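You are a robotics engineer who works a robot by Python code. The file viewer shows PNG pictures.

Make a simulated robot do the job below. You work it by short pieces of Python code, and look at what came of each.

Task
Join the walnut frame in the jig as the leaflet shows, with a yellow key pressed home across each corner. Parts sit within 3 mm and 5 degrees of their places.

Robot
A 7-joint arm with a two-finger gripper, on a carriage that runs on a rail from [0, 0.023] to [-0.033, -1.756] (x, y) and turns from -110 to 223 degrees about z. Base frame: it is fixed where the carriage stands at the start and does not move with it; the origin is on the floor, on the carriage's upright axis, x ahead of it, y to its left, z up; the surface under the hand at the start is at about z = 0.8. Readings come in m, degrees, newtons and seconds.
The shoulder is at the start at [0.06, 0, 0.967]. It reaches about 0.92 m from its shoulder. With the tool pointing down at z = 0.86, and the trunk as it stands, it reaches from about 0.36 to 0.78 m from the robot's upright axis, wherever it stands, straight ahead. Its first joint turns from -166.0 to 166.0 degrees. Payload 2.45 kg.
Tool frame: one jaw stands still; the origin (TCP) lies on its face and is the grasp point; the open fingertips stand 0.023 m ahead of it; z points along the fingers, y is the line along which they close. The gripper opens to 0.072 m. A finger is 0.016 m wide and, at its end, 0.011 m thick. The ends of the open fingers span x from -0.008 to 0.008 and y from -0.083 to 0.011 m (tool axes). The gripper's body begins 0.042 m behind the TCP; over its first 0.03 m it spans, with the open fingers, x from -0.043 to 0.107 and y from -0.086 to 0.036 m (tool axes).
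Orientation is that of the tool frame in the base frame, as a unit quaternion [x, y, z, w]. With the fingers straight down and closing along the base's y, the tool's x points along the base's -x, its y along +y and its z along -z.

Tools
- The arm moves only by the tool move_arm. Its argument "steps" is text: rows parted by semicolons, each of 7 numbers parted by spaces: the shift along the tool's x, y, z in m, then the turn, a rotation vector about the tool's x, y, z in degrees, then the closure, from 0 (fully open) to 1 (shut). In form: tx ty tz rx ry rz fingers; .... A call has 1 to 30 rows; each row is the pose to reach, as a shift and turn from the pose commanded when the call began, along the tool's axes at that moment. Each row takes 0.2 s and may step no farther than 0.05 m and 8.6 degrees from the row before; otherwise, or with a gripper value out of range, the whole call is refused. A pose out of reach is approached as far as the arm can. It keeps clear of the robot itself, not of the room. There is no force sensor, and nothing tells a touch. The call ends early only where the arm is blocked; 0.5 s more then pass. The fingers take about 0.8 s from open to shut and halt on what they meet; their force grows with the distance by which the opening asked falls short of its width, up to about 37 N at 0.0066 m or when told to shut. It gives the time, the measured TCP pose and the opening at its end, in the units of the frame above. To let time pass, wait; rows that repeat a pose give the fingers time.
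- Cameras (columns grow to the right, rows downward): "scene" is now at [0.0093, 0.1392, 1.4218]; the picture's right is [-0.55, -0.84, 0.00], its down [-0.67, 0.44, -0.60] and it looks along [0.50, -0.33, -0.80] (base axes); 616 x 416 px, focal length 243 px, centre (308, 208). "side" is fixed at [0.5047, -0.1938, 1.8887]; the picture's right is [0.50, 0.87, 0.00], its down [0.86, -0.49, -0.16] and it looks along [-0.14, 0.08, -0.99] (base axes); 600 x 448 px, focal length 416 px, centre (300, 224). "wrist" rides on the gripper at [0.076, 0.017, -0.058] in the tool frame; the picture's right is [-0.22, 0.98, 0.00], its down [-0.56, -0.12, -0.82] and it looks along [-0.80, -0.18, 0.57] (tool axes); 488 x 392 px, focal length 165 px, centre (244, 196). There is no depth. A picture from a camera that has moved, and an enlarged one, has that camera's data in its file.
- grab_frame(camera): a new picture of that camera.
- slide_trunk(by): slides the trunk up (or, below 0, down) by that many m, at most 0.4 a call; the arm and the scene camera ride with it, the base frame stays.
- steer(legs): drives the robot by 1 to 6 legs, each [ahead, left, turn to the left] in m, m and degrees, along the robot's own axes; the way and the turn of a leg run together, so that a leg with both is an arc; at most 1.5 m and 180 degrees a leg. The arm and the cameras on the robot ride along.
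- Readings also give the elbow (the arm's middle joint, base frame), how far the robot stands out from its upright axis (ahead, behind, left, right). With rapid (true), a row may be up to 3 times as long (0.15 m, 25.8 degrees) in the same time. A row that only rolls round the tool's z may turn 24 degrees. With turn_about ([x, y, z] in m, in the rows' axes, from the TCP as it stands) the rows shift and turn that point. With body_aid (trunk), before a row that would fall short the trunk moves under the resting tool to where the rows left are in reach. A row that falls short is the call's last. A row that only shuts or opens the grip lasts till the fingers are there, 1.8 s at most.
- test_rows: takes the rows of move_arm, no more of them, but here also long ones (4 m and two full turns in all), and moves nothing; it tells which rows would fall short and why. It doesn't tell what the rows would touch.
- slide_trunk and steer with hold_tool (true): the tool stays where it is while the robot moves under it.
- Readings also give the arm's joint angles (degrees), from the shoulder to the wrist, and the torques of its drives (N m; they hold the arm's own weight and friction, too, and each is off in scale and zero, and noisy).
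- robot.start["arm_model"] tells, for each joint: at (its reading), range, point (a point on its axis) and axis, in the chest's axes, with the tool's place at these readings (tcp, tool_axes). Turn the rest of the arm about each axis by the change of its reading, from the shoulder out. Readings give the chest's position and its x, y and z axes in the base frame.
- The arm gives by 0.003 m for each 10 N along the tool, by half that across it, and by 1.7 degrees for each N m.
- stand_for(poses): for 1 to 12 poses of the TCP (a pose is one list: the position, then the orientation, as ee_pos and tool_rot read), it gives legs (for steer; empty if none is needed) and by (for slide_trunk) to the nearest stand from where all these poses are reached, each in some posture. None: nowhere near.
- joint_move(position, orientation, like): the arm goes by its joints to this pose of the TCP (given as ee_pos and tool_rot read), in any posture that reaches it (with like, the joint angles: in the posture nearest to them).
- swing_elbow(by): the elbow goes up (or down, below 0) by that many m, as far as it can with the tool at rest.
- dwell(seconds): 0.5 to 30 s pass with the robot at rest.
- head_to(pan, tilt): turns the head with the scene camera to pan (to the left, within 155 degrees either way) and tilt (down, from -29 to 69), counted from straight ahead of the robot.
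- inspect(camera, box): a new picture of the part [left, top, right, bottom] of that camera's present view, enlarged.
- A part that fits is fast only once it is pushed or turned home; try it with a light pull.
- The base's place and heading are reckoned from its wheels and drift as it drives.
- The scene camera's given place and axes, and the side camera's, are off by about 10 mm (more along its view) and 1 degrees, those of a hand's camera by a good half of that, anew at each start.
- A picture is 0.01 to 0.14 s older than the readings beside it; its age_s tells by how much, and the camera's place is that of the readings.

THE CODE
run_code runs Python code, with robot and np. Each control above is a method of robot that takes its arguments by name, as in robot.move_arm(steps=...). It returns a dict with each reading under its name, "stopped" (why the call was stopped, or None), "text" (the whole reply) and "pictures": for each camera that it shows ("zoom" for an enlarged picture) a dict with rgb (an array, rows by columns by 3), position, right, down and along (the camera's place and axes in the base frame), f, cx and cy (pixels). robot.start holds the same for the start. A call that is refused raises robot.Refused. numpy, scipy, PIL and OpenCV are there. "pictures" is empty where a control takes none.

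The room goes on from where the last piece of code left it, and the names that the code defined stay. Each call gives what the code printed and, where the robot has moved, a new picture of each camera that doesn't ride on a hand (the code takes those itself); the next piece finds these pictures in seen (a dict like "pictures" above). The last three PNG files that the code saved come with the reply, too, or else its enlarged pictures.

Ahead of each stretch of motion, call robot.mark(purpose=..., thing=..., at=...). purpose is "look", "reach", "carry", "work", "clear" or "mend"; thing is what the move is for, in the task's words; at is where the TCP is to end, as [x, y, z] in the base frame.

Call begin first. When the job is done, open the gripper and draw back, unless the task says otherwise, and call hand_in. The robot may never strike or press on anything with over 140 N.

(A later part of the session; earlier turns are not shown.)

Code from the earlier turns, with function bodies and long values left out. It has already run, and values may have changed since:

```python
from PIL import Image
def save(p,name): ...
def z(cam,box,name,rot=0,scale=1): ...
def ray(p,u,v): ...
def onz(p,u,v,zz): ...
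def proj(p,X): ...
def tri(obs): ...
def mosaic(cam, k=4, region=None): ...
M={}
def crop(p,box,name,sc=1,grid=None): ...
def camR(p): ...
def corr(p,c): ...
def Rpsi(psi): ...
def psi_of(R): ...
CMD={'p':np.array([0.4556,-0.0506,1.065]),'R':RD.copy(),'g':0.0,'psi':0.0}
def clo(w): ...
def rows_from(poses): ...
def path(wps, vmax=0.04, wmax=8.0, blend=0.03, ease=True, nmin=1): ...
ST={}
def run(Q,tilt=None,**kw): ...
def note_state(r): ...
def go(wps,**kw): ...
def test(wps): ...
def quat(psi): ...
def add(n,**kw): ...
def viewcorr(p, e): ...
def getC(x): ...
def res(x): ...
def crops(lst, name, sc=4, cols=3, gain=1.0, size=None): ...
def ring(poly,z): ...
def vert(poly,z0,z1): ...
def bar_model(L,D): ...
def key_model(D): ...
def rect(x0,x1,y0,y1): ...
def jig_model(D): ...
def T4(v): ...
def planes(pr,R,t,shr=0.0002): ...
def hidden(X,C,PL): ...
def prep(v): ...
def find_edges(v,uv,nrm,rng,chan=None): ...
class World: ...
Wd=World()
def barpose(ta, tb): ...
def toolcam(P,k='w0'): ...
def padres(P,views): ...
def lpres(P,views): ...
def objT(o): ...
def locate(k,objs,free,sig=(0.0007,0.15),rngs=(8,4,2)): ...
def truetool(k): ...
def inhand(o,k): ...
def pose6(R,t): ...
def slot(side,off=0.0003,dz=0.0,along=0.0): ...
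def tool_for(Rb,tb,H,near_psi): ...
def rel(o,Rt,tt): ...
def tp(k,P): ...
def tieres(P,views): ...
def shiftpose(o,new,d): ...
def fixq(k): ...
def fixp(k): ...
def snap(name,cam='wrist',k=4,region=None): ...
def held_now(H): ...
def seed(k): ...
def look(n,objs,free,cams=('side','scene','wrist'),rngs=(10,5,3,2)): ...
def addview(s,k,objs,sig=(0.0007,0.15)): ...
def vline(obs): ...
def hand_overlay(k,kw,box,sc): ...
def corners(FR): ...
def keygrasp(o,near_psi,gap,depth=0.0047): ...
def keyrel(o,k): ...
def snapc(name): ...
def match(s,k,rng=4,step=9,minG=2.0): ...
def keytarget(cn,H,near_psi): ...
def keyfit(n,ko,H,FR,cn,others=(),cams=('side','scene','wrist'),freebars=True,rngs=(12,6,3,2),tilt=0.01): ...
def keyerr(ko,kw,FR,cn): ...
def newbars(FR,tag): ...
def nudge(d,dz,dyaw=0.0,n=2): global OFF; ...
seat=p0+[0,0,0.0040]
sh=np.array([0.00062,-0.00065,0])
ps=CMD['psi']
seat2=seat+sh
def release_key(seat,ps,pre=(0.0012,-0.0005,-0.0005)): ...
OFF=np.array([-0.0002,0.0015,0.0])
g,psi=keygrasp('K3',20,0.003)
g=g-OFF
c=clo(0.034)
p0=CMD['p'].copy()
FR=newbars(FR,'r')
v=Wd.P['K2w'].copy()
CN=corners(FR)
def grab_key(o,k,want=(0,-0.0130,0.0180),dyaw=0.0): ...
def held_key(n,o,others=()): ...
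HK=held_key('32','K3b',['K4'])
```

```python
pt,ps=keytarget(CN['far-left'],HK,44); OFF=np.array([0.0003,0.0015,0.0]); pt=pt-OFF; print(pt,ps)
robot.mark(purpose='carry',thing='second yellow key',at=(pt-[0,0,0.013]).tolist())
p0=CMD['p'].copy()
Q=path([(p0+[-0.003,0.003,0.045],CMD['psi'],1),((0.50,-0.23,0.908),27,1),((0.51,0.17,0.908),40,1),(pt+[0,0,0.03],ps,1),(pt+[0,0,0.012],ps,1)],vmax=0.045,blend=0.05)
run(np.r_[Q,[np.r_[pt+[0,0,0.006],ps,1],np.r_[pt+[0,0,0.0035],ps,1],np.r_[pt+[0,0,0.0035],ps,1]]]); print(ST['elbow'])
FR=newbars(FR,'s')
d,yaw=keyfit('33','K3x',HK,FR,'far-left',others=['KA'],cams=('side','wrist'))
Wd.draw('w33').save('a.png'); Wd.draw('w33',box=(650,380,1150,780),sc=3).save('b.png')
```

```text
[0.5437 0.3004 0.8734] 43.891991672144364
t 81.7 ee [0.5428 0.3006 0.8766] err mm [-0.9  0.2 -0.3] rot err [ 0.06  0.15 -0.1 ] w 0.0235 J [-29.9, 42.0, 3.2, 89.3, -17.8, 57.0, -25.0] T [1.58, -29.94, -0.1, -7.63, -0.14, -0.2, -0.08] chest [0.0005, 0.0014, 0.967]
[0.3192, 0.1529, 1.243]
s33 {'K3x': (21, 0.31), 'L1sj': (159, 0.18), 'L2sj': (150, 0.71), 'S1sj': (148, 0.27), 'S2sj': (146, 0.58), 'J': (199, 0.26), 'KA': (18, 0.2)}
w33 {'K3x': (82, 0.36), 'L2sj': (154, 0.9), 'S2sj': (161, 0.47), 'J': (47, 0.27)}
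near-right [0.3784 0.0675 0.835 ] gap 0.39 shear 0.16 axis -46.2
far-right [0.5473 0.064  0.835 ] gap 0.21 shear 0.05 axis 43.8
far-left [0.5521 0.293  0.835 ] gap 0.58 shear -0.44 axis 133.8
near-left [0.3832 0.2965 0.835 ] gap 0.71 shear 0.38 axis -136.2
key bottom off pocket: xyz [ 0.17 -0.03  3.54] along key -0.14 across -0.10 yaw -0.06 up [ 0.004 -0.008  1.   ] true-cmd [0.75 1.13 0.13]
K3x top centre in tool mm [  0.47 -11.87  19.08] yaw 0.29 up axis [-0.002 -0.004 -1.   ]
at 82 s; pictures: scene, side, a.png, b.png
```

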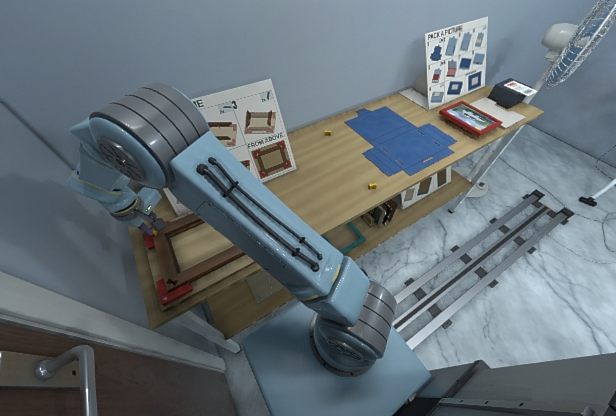

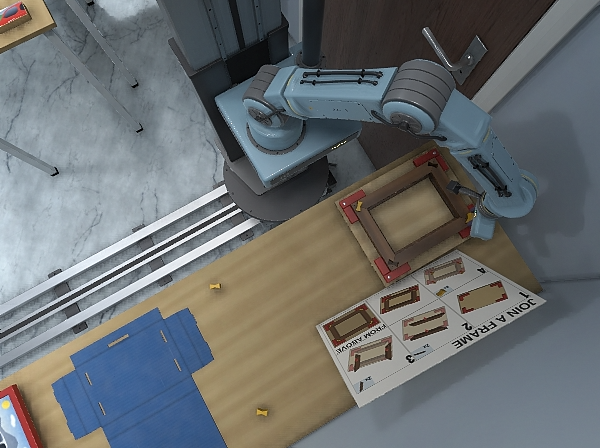

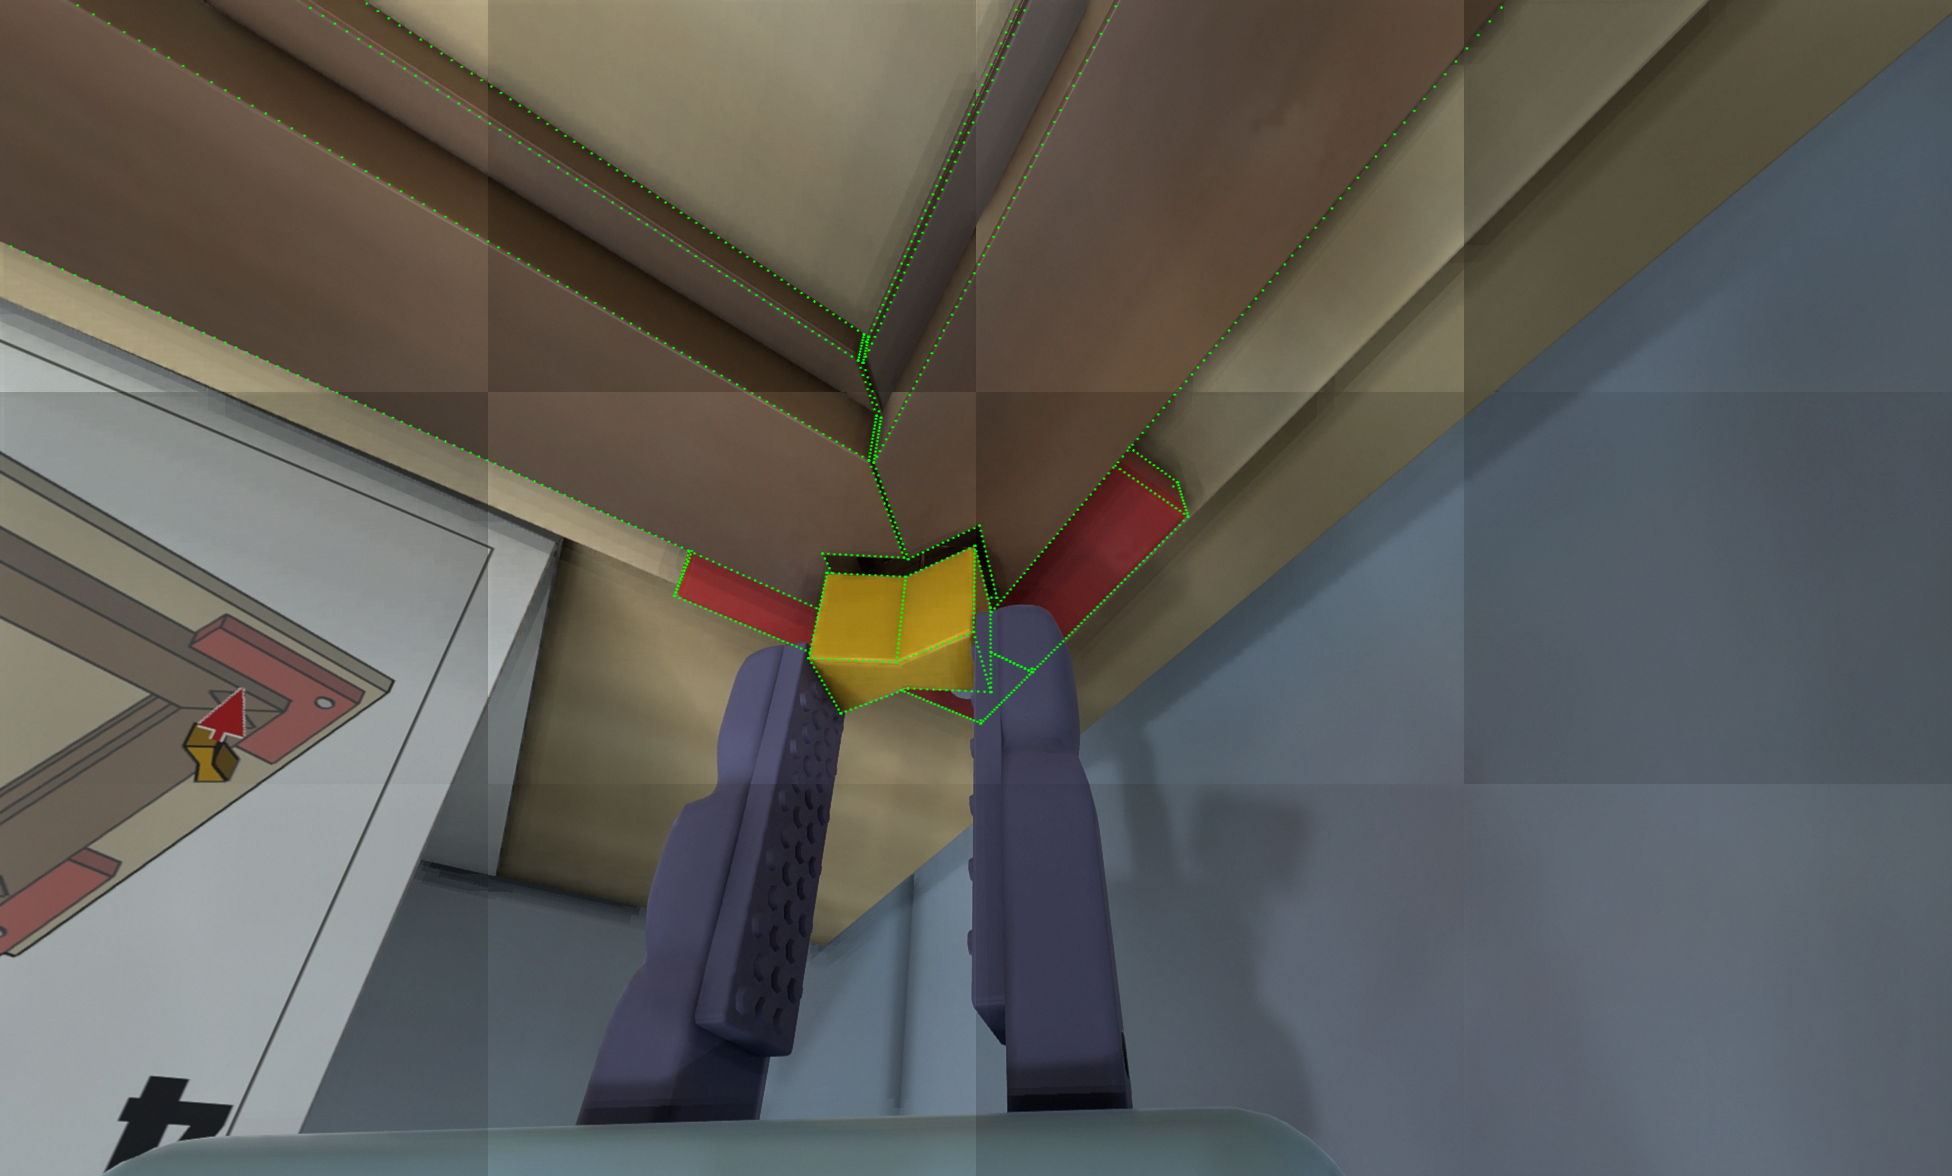

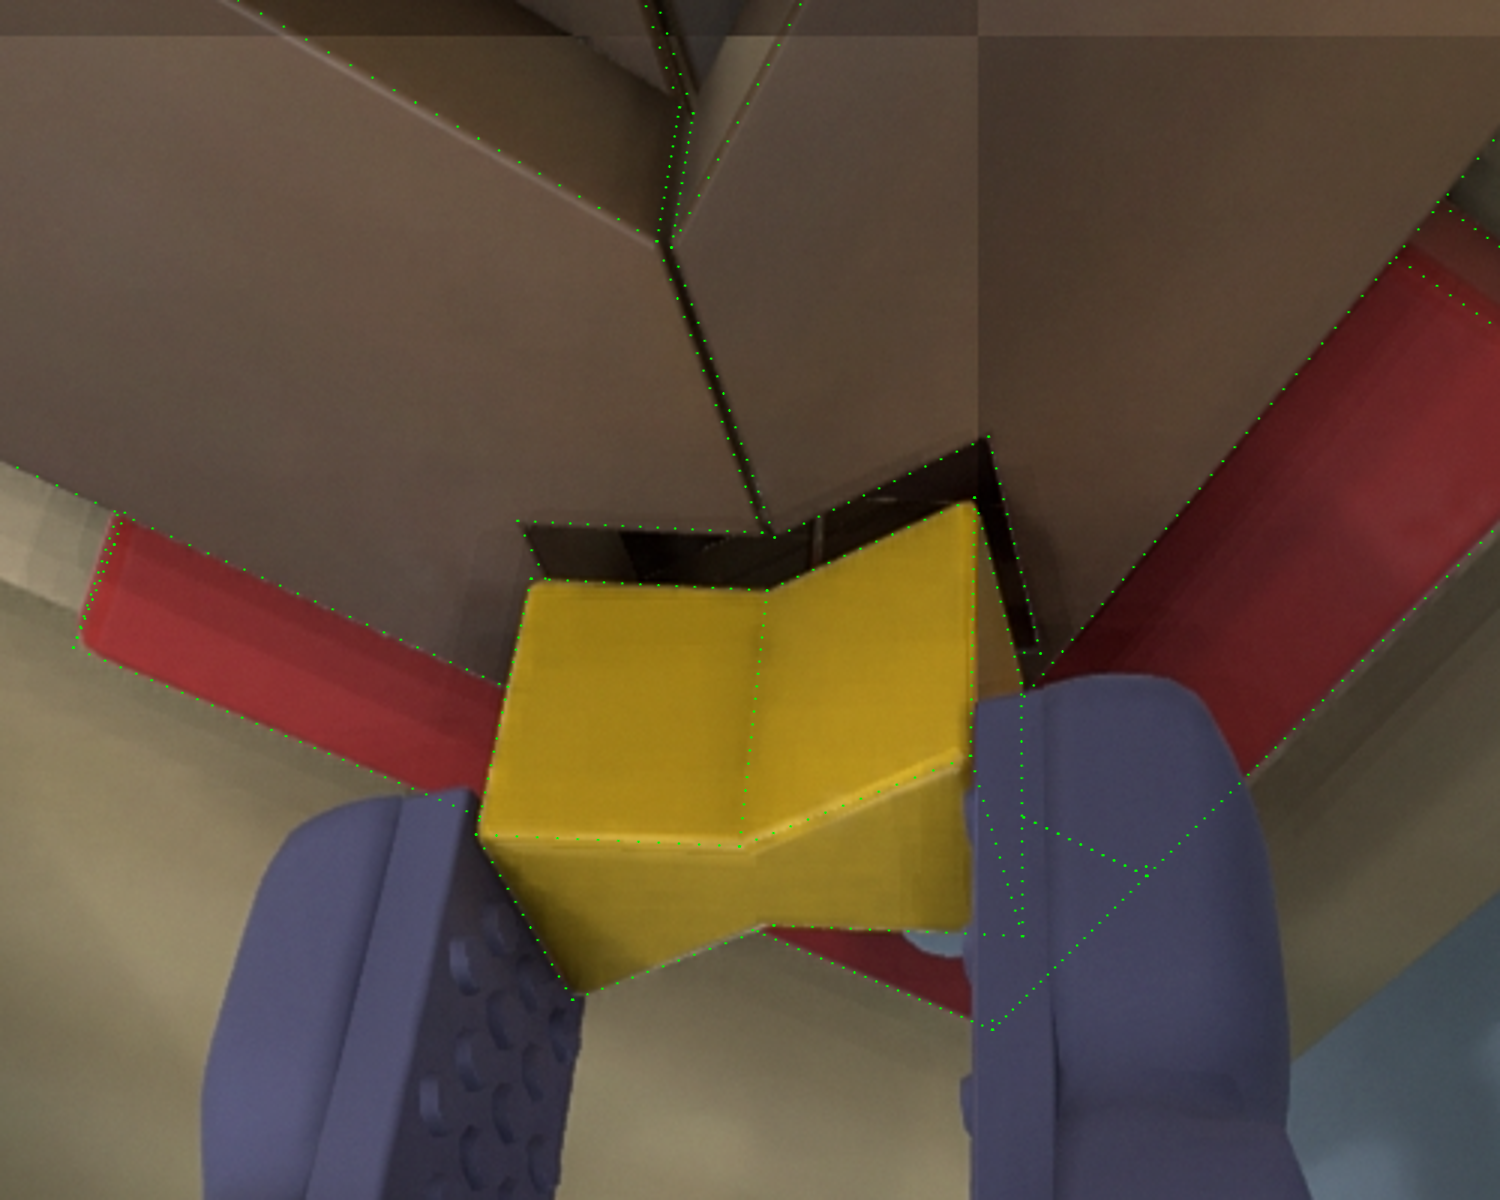

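```python
HK=inhand('K3x','w33')
robot.mark(purpose='work',thing='second yellow key',at=(CMD['p']-[0,0,0.017]).tolist())
OFF=truetool('w33')[0]-CMD['p']; p0=CMD['p'].copy(); ps=CMD['psi']
run([np.r_[p0+[-0.0001,0,-z_],ps,1] for z_ in(0.0015,0.003,0.0045,0.006,0.0075)])
d,yaw=keyfit('34','K3y',HK,FR,'far-left',cams=('wrist',),freebars=False,rngs=(10,5,3,2),tilt=0.004)
Wd.draw('w34',box=(650,380,1150,780),sc=2.4).save('b.png')
```

```text
t 83.0 ee [0.5444 0.301  0.8685] err mm [ 0.8  0.6 -0.9] rot err [ 0.17  0.19 -0.1 ] w 0.0235 J [-29.8, 42.8, 3.2, 89.3, -17.6, 56.1, -24.8] T [2.07, -31.11, -0.48, -7.22, -0.42, -0.39, -0.06] chest [0.0005, 0.0015, 0.967]
w34 {'K3y': (52, 0.29), 'L2sj': (156, 0.93), 'S2sj': (159, 0.38), 'J': (48, 0.27)}
near-right [0.3784 0.0675 0.835 ] gap 0.39 shear 0.16 axis -46.2
far-right [0.5473 0.064  0.835 ] gap 0.21 shear 0.05 axis 43.8
far-left [0.5521 0.293  0.835 ] gap 0.58 shear -0.44 axis 133.8
near-left [0.3832 0.2965 0.835 ] gap 0.71 shear 0.38 axis -136.2
key bottom off pocket: xyz [ 0.66 -0.14 -4.15] along key -0.56 across -0.38 yaw -0.88 up [ 0.005 -0.002  1.   ] true-cmd [1.24 1.04 0.05]
K3y top centre in tool mm [  0.31 -11.91  19.18] yaw 1.1 up axis [-0.005  0.001 -1.   ]
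at 83 s; pictures: scene, side, b.png
```

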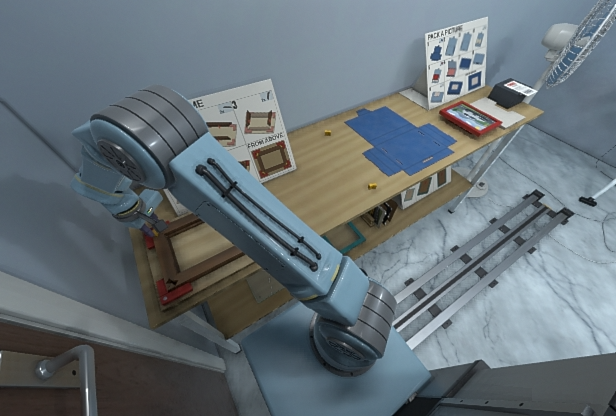

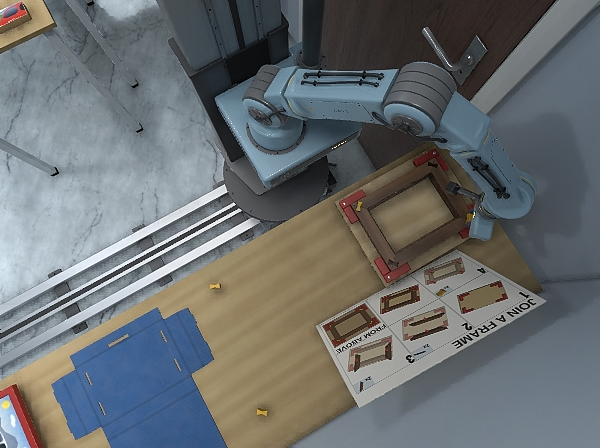

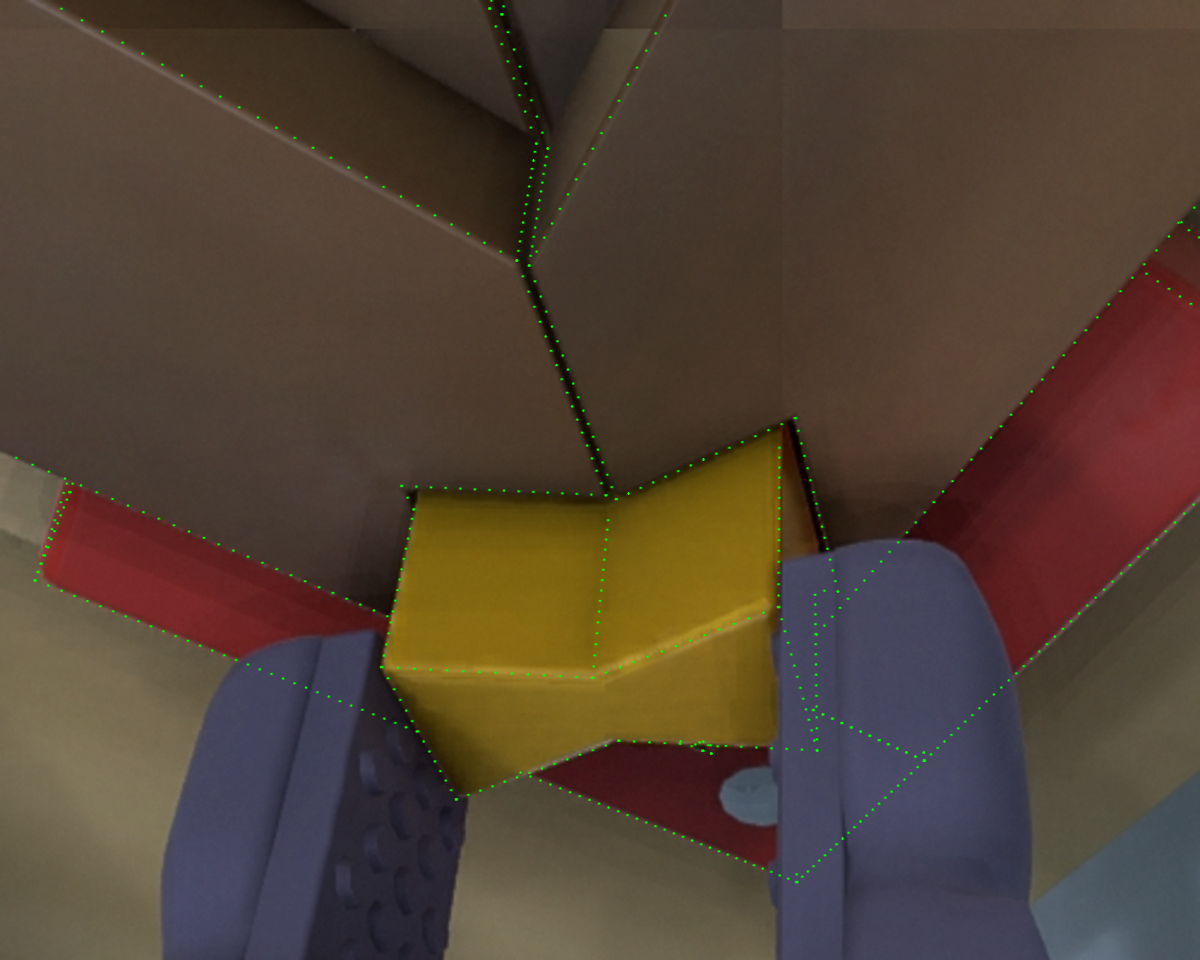

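```python
def press_and_try(n,d,lat):
    p0=CMD['p'].copy(); ps=CMD['psi']; rem=0.0133+d[2]; seat=p0+[lat[0],lat[1],-rem]
    run([np.r_[seat+[0,0,z_],ps,1] for z_ in(rem*0.62,rem*0.28,-0.0005,-0.004,-0.0075,-0.0075)])
    snap('w'+n+'a')
    run([np.r_[seat+[0,0,z_],ps,1] for z_ in(-0.0035,0,0.0018,0.0028)])
    snap('w'+n+'b')
    crops([('w'+n+'a',900,580,170),('w'+n+'b',900,580,170)],'a.png',2.6,2,1.6)
    return seat
seat=press_and_try('35',d,(-0.0007,0.0002))
def depth(k,ko,FR,cn,dz,HK):
    Wd.addview(k,[ko]+FR+['J']); Wd.P['e_'+k][:3]=seat+OFF+[0,0,dz]-M[k]['ee']; p,Rr=truetool(k)
    Wd.par(ko,pose6(Rr@HK[0],p+Rr@HK[1]),[1,1,1,1,0.005,0.005]); Wd.refine([ko],[k],(12,6,3,2))
    R,t=Wd.pose(ko); print('key bottom under frame top mm',(CN[cn][0][2]-t[2])*1000); keyrel(ko,k)
depth('w35a','K3z',FR,'far-left',0,HK)
```

```text
t 84.3 ee [0.5423 0.3011 0.8609] err mm [-0.6  0.5  8.1] rot err [-0.06 -0.15 -0.2 ] w 0.0235 J [-30.1, 43.6, 3.0, 89.7, -17.5, 54.5, -23.8] T [1.42, -20.65, -0.13, -3.57, -0.24, -0.36, -0.12] chest [-0.0007, -0.0017, 0.9675]
t 85.4 ee [0.5423 0.301  0.8619] err mm [-0.6  0.4 -1.2] rot err [ 0.26 -0.02 -0.1 ] w 0.0235 J [-29.9, 43.2, 3.3, 89.8, -17.3, 54.9, -24.2] T [1.65, -32.49, 0.11, -7.29, -0.17, -0.17, -0.1] chest [0.0003, 0.0002, 0.9674]
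w35a {'K3z': (44, 0.41), 'L2sj': (159, 1.09), 'S2sj': (159, 0.69), 'J': (50, 0.34)}
key bottom under frame top mm 13.253850049791405
K3z top centre in tool mm [  0.88 -11.6   18.61] yaw 0.38 up axis [-0.    -0.002 -1.   ]
at 85 s; pictures: scene, side, a.png
```

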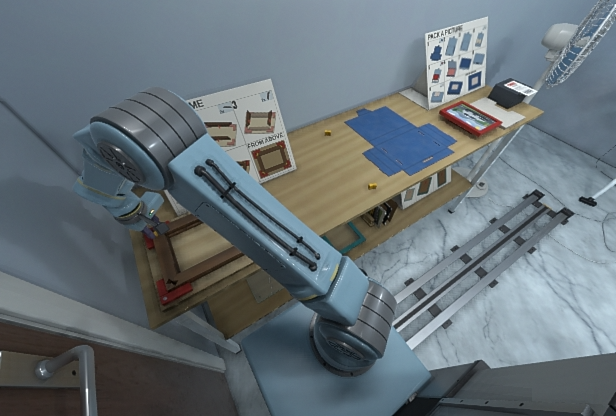

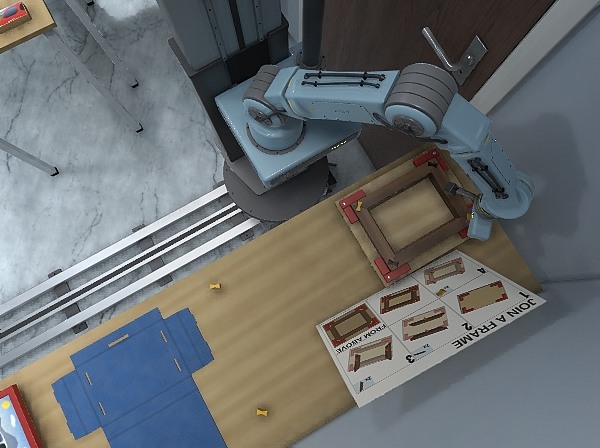

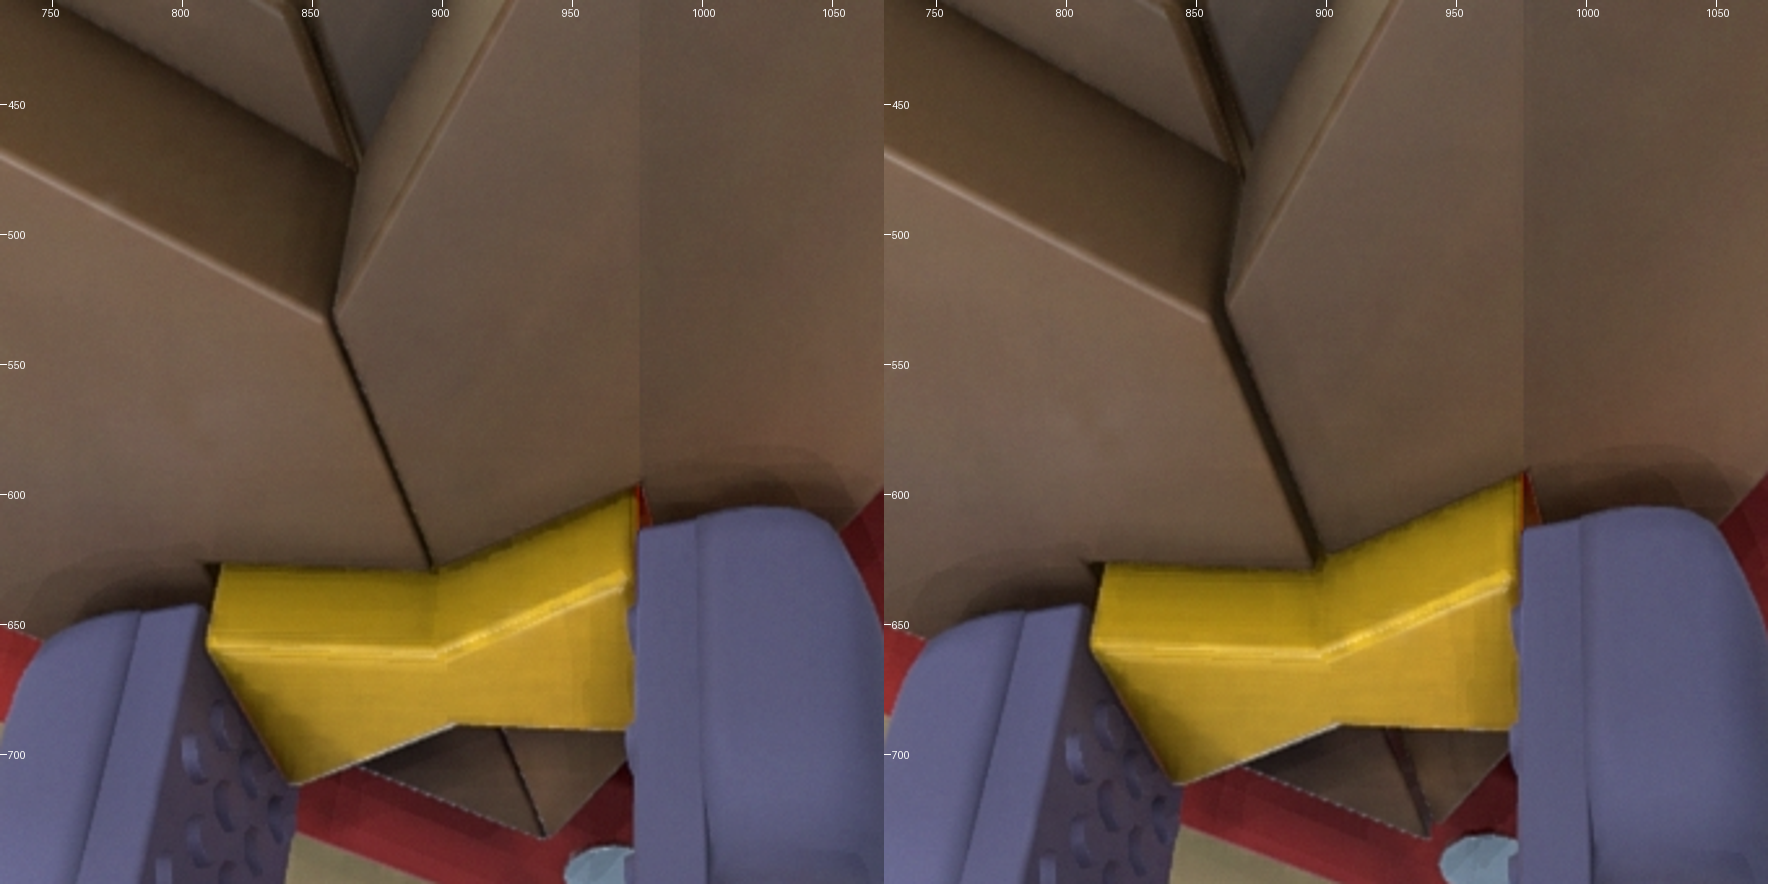

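```python
release_key(seat,CMD['psi'])
Wd.par('KB',Wd.P['K3z'],[1,1,1,1,0.005,0.005])
OFF=np.array([-0.0005,0.0017,-0.0003])
g,psi=keygrasp('K1',-20,0.003); g=g-OFF; print(g,psi); c=clo(0.034)
robot.mark(purpose='reach',thing='third yellow key',at=g.tolist())
p0=CMD['p'].copy()
go([(p0+[-0.015,-0.02,0.022],CMD['psi'],c),((0.46,0.0,0.905),8,c),(g+[0.002,0.01,0.05],psi,c),(g+[0,0,0.026],psi,c),(g+[0,0,0.014],psi,c)],blend=0.05,vmax=0.045)
Wd.par('K1a',Wd.P['K1']); FR=newbars(FR,'t')
look('36',FR+['KA','KB','J'],FR+['KA','KB'],cams=('side','scene'),rngs=(5,3,2)); CN=corners(FR)
print('keys',(Wd.P['KA'][:3]-CN['near-right'][0])*1000,(Wd.P['KB'][:3]-CN['far-left'][0])*1000)
look('36',['K1a','K4'],['K1a'],cams=('wrist',),rngs=(14,8,4,2))
keyrel('K1a','w36'); print((truetool('w36')[0]-CMD['p'])*1000); Wd.show(['K1a','K1'])
Wd.draw('w36',box=(400,300,1400,1100)).save('a.png')
crops([('s36',200,425,60),('s36',410,770,60),('s36',650,170,60),('s36',865,500,60)],'b.png',5,2,1.5)
```

```text
t 86.1 ee [0.5415 0.3018 0.8597] err mm [-1.4  1.2 -0.1] rot err [ 0.02  0.26 -0.1 ] w 0.0235 J [-30.0, 43.4, 3.2, 89.9, -17.4, 54.7, -24.1] T [1.07, -31.09, -0.67, -7.03, -0.32, -0.08, -0.04] chest [0.0004, 0.0003, 0.9675]
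t 87.4 ee [0.5397 0.3026 0.8743] err mm [-1.8  0.6  0.5] rot err [ 0.02  0.26 -0.1 ] w 0.0334 J [-30.1, 42.1, 3.2, 89.6, -17.9, 56.6, -24.5] T [1.19, -30.8, -0.18, -8.09, -0.25, -0.07, -0.16] chest [0.0004, 0.0002, 0.9675]
[ 0.3708 -0.343   0.8388] -25.15079645162926
t 91.2 ee [ 0.3715 -0.3417  0.8529] err mm [0.7 1.3 0.1] rot err [ 0.06 -0.25 -0.14] w 0.0334 J [36.6, 34.1, -14.8, 113.8, 5.1, 39.3, -46.6] T [0.23, -25.78, -1.73, -5.29, -0.2, -0.37, -0.06] chest [0.0002, 0.0003, 0.9675]
s36 {'L1tj': (160, 0.14), 'L2tj': (158, 0.66), 'S1tj': (148, 0.23), 'S2tj': (161, 0.59), 'KA': (18, 0.17), 'KB': (22, 0.17), 'J': (234, 0.22)}
h36 {'L1tj': (116, 0.21), 'L2tj': (150, 0.34), 'S1tj': (127, 0.31), 'S2tj': (144, 0.51), 'KA': (19, 0.15), 'KB': (18, 0.4), 'J': (194, 0.29)}
near-right [0.3782 0.0675 0.835 ] gap 0.27 shear 0.15 axis -46.2
far-right [0.5472 0.0639 0.835 ] gap 0.31 shear -0.11 axis 43.8
far-left [0.5513 0.293  0.835 ] gap 1.22 shear -0.16 axis 133.8
near-left [0.3824 0.2967 0.835 ] gap 0.48 shear 1.03 axis -136.2
keys [  0.3042  -0.0147 -13.6113] [  0.4392  -0.0094 -13.3242]
w36 {'K1a': (100, 0.45), 'K4': (27, 0.11)}
K1a top centre in tool mm [  1.92 -15.79  31.35] yaw 0.45 up axis [-0.003  0.002 -1.   ]
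[ 0.8033  1.2838 -0.8082]
K1a [ 363.26 -355.2  1124.57] +- [0.65 0.58 6.03]
K1 [ 363.79 -355.14 1131.83] +- [0.]
at 91 s; pictures: scene, side, a.png, b.png
```

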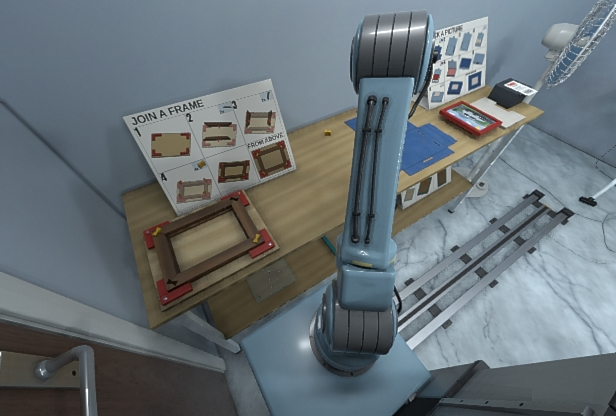

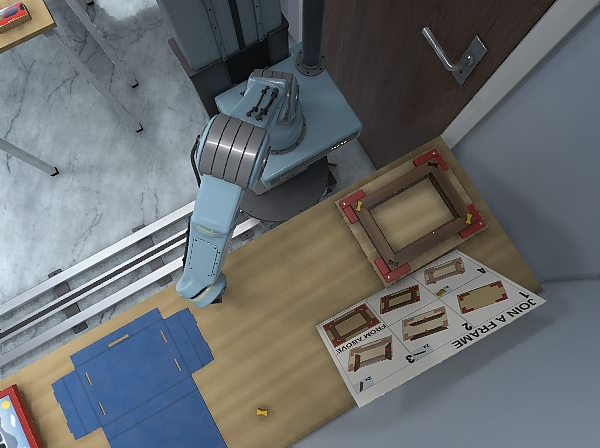

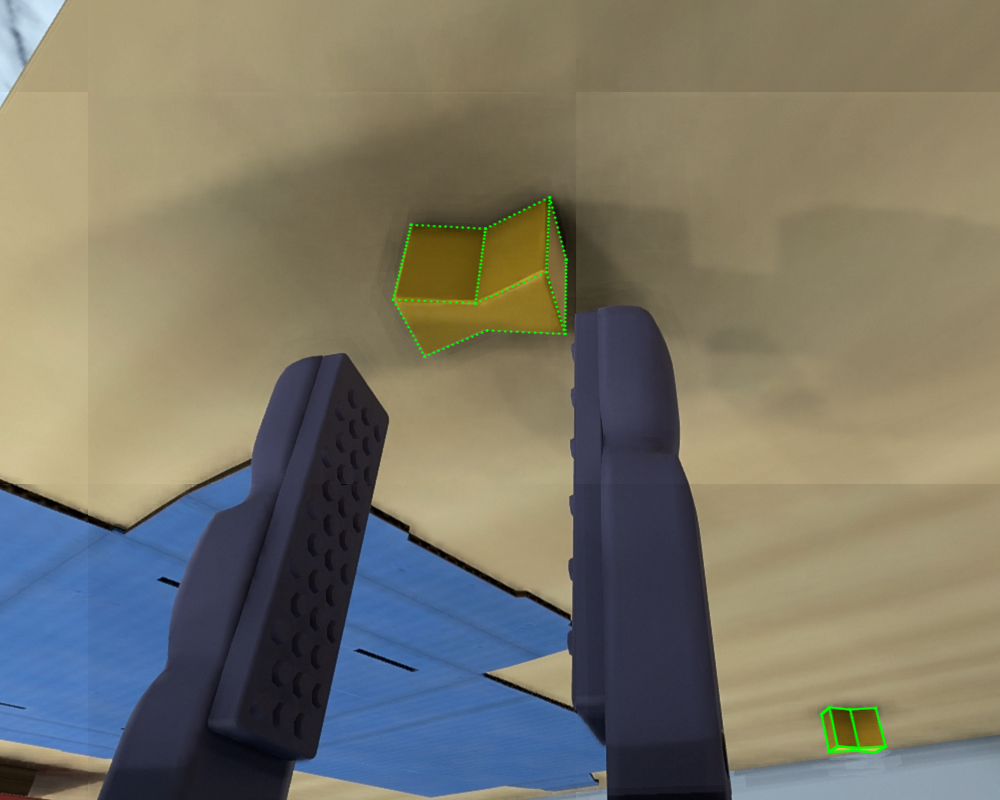

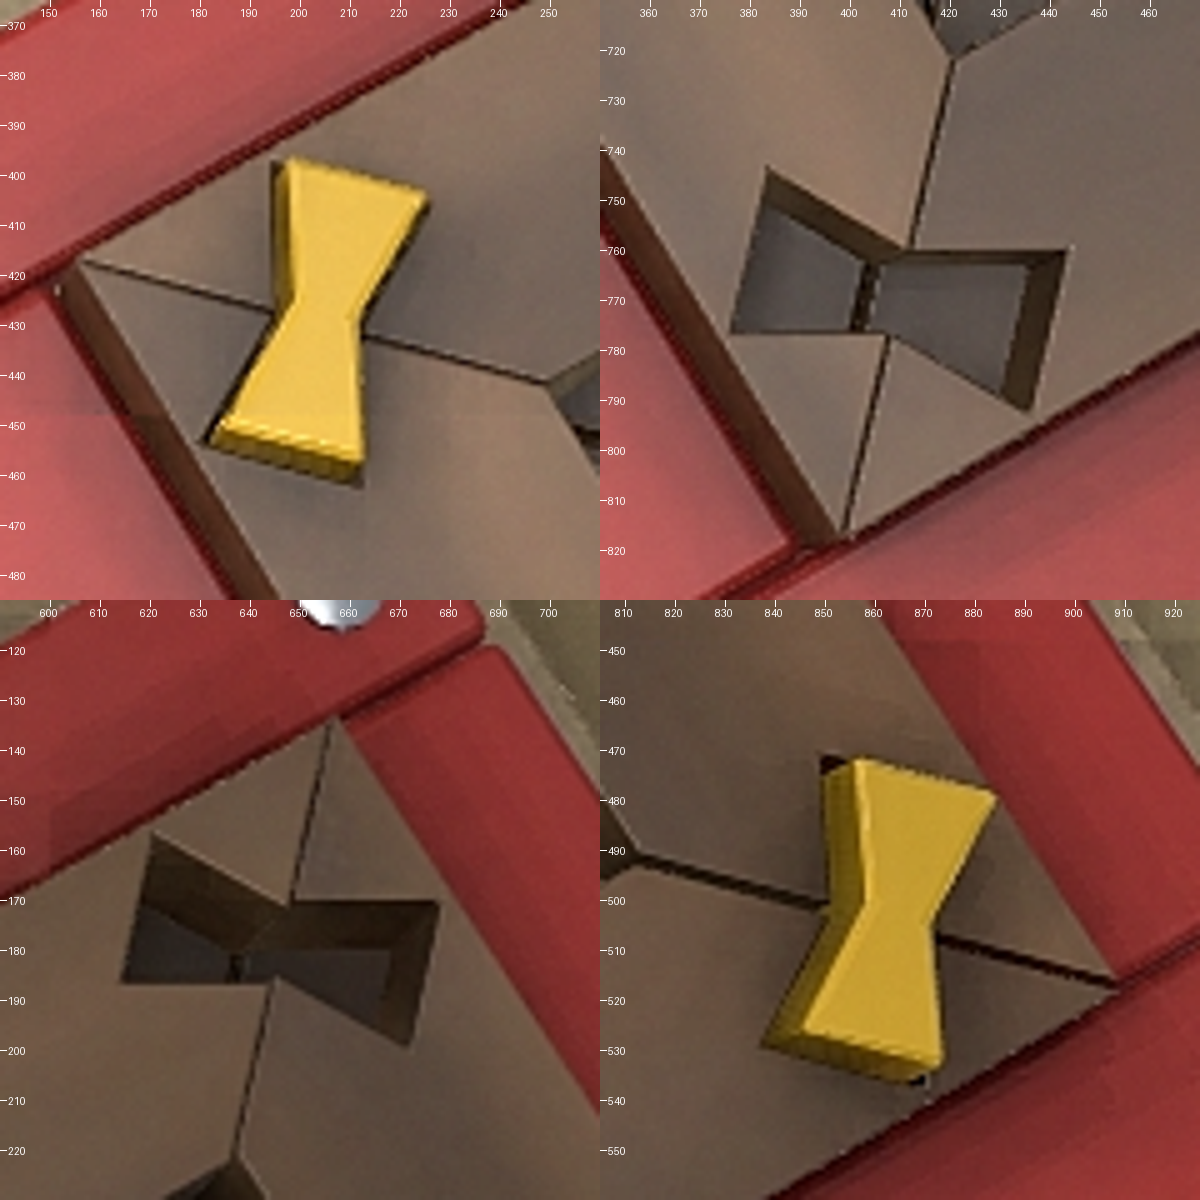

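```python
grab_key('K1a','w36',want=(0,-0.0132,0.0180))
HK=held_key('37','K1b',['K4'])
top=HK[1]+HK[0]@np.array([0,0,Wd.P['key'][3]])
assert 0.0225<ST['grip_width']<0.025 and abs(top[0])<0.002 and 0.0168<top[2]<0.0198,(top,ST['grip_width'])
pt,ps=keytarget(CN['far-right'],HK,-46); OFF=np.array([0.0005,0.0012,0.0]); pt=pt-OFF; print(pt,ps)
robot.mark(purpose='carry',thing='third yellow key',at=(pt-[0,0,0.013]).tolist())
p0=CMD['p'].copy()
Q=path([(p0+[0.002,0.004,0.045],CMD['psi'],1),((0.47,-0.10,0.908),-38,1),(pt+[0,0,0.03],ps,1),(pt+[0,0,0.012],ps,1)],vmax=0.045,blend=0.05)
run(np.r_[Q,[np.r_[pt+[0,0,0.006],ps,1],np.r_[pt+[0,0,0.003],ps,1],np.r_[pt+[0,0,0.003],ps,1]]]); print(ST['elbow'])
FR=newbars(FR,'v')
d,yaw=keyfit('38','K1x',HK,FR,'far-right',others=['KA','KB'],cams=('side','wrist'))
Wd.draw('w38').save('a.png'); Wd.draw('w38',box=(650,380,1150,780),sc=3).save('b.png')
```

```text
K1a top centre in tool mm [  1.92 -15.79  31.35] yaw 0.45 up axis [-0.003  0.002 -1.   ]
t 92.9 ee [ 0.3675 -0.3437  0.8393] err mm [-0.4  0.9 -0.2] rot err [ 0.06 -0.25 -0.14] w 0.0237 J [37.6, 35.3, -14.1, 114.6, 6.4, 36.8, -46.9] T [0.77, -25.97, -1.38, -5.75, -0.2, -0.21, -0.08] chest [0.0003, 0.0002, 0.9675]
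w37 {'K1b': (75, 0.37), 'K4': (24, 0.16)}
K1b top centre in tool mm [ -2.89 -12.34  19.3 ] yaw 1.04 up axis [-0.002  0.001 -1.   ]
Traceback (most recent call last):
  File "code59", line 5, in <module>
    assert 0.0225<ST['grip_width']<0.025 and abs(top[0])<0.002 and 0.0168<top[2]<0.0198,(top,ST['grip_width'])
           ^^^^^^^^^^^^^^^^^^^^^^^^^^^^^^^^^^^^^^^^^^^^^^^^^^^^^^^^^^^^^^^^^^^^^^^^^^^^
AssertionError: (array([-0.0029, -0.0123,  0.0193]), 0.0237)
at 93 s; pictures: scene, side, 998_zoom.png, 999_zoom.png, 1000_zoom.png
```

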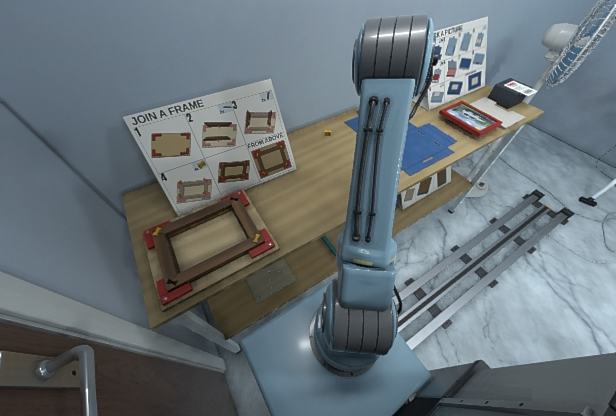

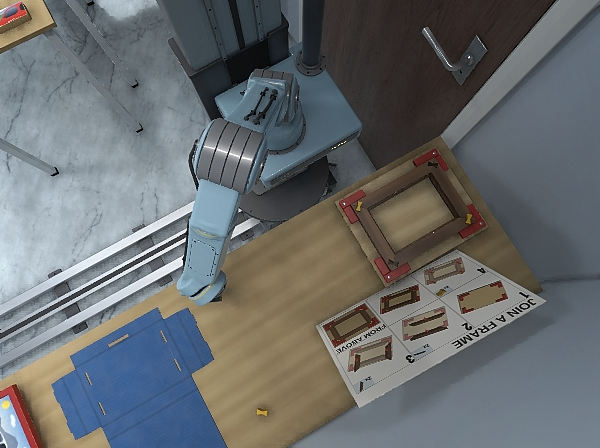

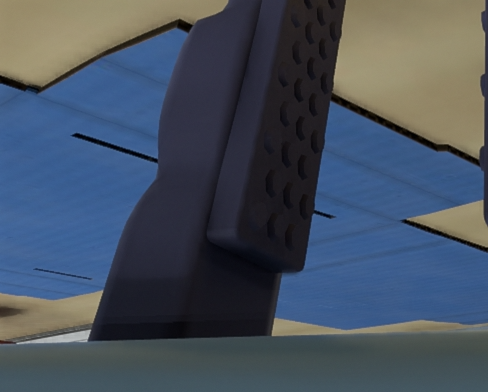

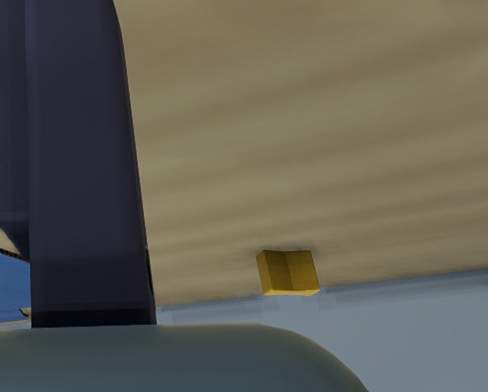

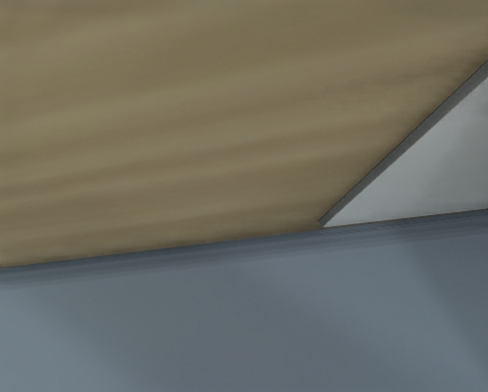

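```python
im1=Wd.draw('w37',box=(750,480,1050,780),sc=3)
best=[]
for dx in(-0.002,-0.001,0,0.001):
    for dz in(0.0360,0.0372,0.0384):
        k='w37'; Wd.P['e_'+k][:]=0; p,Rr=truetool(k); t=p+Rr@np.array([dx,-0.0118,dz]); Wd.P['e_'+k][2]=Wd.P['zt'][0]-t[2]
        Wd.par('K1b',[t[0],t[1],np.radians(psi_of(Rr)+90)])
        for r in(6,3,2): Wd.match(k,r); Wd.fit(['K1b'],[k],verbose=False)
        rr=Wd.vres(k,Wd.P,{},True)['K1b']; R,t=inhand('K1b',k)
        best.append((-(np.abs(rr)<0.7).sum(),Wd.P['K1b'].copy(),Wd.P['e_'+k].copy())); print(dx,dz,len(rr),-best[-1][0],np.round(t*1000,2))
b=min(best,key=lambda a:a[0]); Wd.P['K1b']=b[1]; Wd.P['e_w37']=b[2]; keyrel('K1b','w37')
im2=Wd.draw('w37',box=(750,480,1050,780),sc=3); out=Image.new('RGB',(1800,900)); out.paste(im1,(0,0)); out.paste(im2,(900,0)); out.save('a.png')
```

```text
-0.002 0.036 79 47 [ -2.59 -12.18  38.41]
-0.002 0.0372 75 49 [ -2.77 -12.29  38.61]
-0.002 0.0384 77 45 [ -2.59 -12.15  38.42]
-0.001 0.036 75 49 [ -2.77 -12.29  38.61]
-0.001 0.0372 75 49 [ -2.77 -12.29  38.61]
-0.001 0.0384 77 42 [ -2.36 -11.97  38.5 ]
0 0.036 76 49 [ -2.85 -12.36  38.7 ]
0 0.0372 78 39 [ -0.58 -11.51  36.9 ]
0 0.0384 48 25 [ -0.83 -11.84  37.7 ]
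0.001 0.036 78 40 [ -0.58 -11.5   36.89]
0.001 0.0372 44 20 [ -0.95 -11.88  38.05]
0.001 0.0384 29 14 [  0.64 -11.76  38.11]
K1b top centre in tool mm [ -2.81 -12.28  19.21] yaw 1.07 up axis [-0.002  0.001 -1.   ]
at 93 s; pictures: a.png
```

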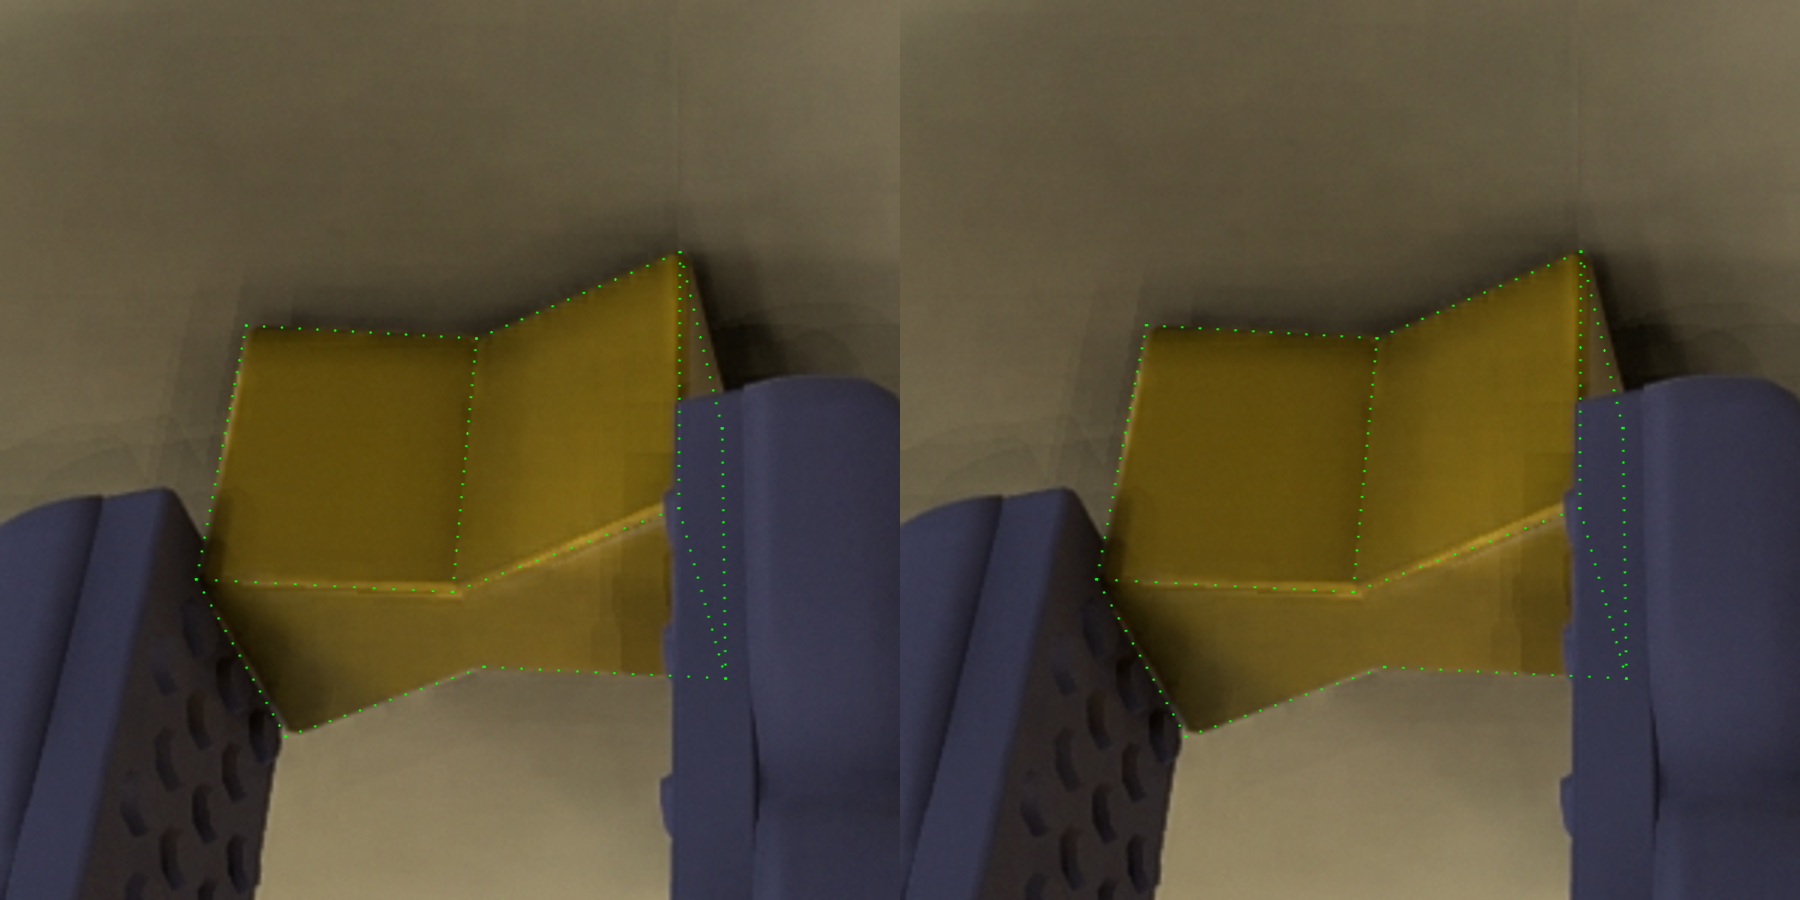

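```python
def padtie(o,k):
    def fn(P,views):
        R,t=Wd.pose(o,P); p,Rr=tp(k,P); top=Rr.T@(t+R[:,2]*P['key'][3]-p); up=Rr.T@R[:,2]; ax=Rr.T@R[:,0]
        return np.array([(top[1]+0.01178)/0.00003,up[1]/0.002,(ax[0]*np.sign(ax[1])+0.006)/0.004])
    return fn
def tied(o,ks,free,rngs=(4,3,2)):
    Wd.extra=[padtie(o,ks[-1])]
    try: Wd.refine(free,ks,rngs)
    finally: Wd.extra=[]
tied('K1b',['w37'],['K1b']); keyrel('K1b','w37'); HK=inhand('K1b','w37')
def keyfit(n,ko,H,FR,cn,others=(),cams=('side','scene','wrist'),freebars=True,rngs=(12,6,3),tilt=0.01):
    v=held_now(H); Wd.par(ko,v,[1,1,1,1,tilt,tilt])
    for o in FR: Wd.prior[o]=(Wd.P[o].copy(),np.array([0.0005,0.0005,0.004]))
    free=[ko]+(FR if freebars else [])
    ks=look(n,[ko]+FR+['J']+list(others),free,cams=cams,rngs=rngs); tied(ko,ks,free,(3,2))
    return keyerr(ko,'w'+n,FR,cn)
pt,ps=keytarget(CN['far-right'],HK,-46); OFF=np.array([0.0005,0.0012,0.0]); pt=pt-OFF; print(pt,ps)
robot.mark(purpose='carry',thing='third yellow key',at=(pt-[0,0,0.013]).tolist())
p0=CMD['p'].copy()
Q=path([(p0+[0.002,0.004,0.045],CMD['psi'],1),((0.47,-0.10,0.908),-38,1),(pt+[0,0,0.03],ps,1),(pt+[0,0,0.012],ps,1)],vmax=0.045,blend=0.05)
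run(np.r_[Q,[np.r_[pt+[0,0,0.006],ps,1],np.r_[pt+[0,0,0.003],ps,1],np.r_[pt+[0,0,0.003],ps,1]]]); print(ST['elbow'])
FR=newbars(FR,'v')
d,yaw=keyfit('38','K1x',HK,FR,'far-right',others=['KA','KB'],cams=('side','wrist'))
Wd.draw('w38').save('a.png'); Wd.draw('w38',box=(650,380,1150,780),sc=3).save('b.png')
```

```text
w37 {'K1b': (77, 0.58), 'K4': (25, 0.18)}
K1b top centre in tool mm [ -2.37 -11.79  18.67] yaw 0.43 up axis [-0.004  0.    -1.   ]
[0.5536 0.0726 0.8731] -45.9416208338069
t 96.3 ee [0.5527 0.0742 0.8752] err mm [-0.9  1.6 -0.9] rot err [ 0.11 -0.04  0.04] w 0.0237 J [-23.7, 36.0, -21.4, 105.6, 6.2, 48.6, 25.1] T [1.08, -26.86, -2.08, -6.26, -0.16, -0.04, -0.05] chest [0.0003, 0.0002, 0.9677]
[0.3089, 0.0945, 1.2754]
s38 {'K1x': (2, 0.92), 'L1vj': (71, 0.19), 'L2vj': (57, 0.6), 'S1vj': (105, 0.24), 'S2vj': (93, 0.43), 'J': (164, 0.19), 'KA': (18, 0.18), 'KB': (22, 0.17)}
w38 {'K1x': (80, 0.57), 'L2vj': (157, 0.77), 'S1vj': (154, 0.79), 'J': (44, 0.29)}
s38 {'K1x': (2, 1.1), 'L1vj': (72, 0.19), 'L2vj': (57, 0.61), 'S1vj': (106, 0.22), 'S2vj': (93, 0.39), 'J': (163, 0.19), 'KA': (18, 0.18), 'KB': (22, 0.17)}
w38 {'K1x': (80, 0.56), 'L2vj': (150, 0.79), 'S1vj': (154, 0.77), 'J': (42, 0.36)}
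near-right [0.3786 0.0675 0.835 ] gap 0.71 shear 0.80 axis -46.2
far-right [0.5478 0.064  0.835 ] gap -0.03 shear -0.01 axis 43.9
far-left [0.5514 0.2931 0.835 ] gap 1.15 shear -0.24 axis 133.9
near-left [0.3825 0.2966 0.835 ] gap 0.72 shear 1.12 axis -136.2
key bottom off pocket: xyz [-0.15  0.29  2.68] along key 0.09 across 0.32 yaw -0.29 up [ 0.001 -0.003  1.   ] true-cmd [ 0.99  1.42 -0.38]
K1x top centre in tool mm [ -2.19 -11.78  18.59] yaw 0.47 up axis [-0.004 -0.    -1.   ]
at 96 s; pictures: scene, side, a.png, b.png
```

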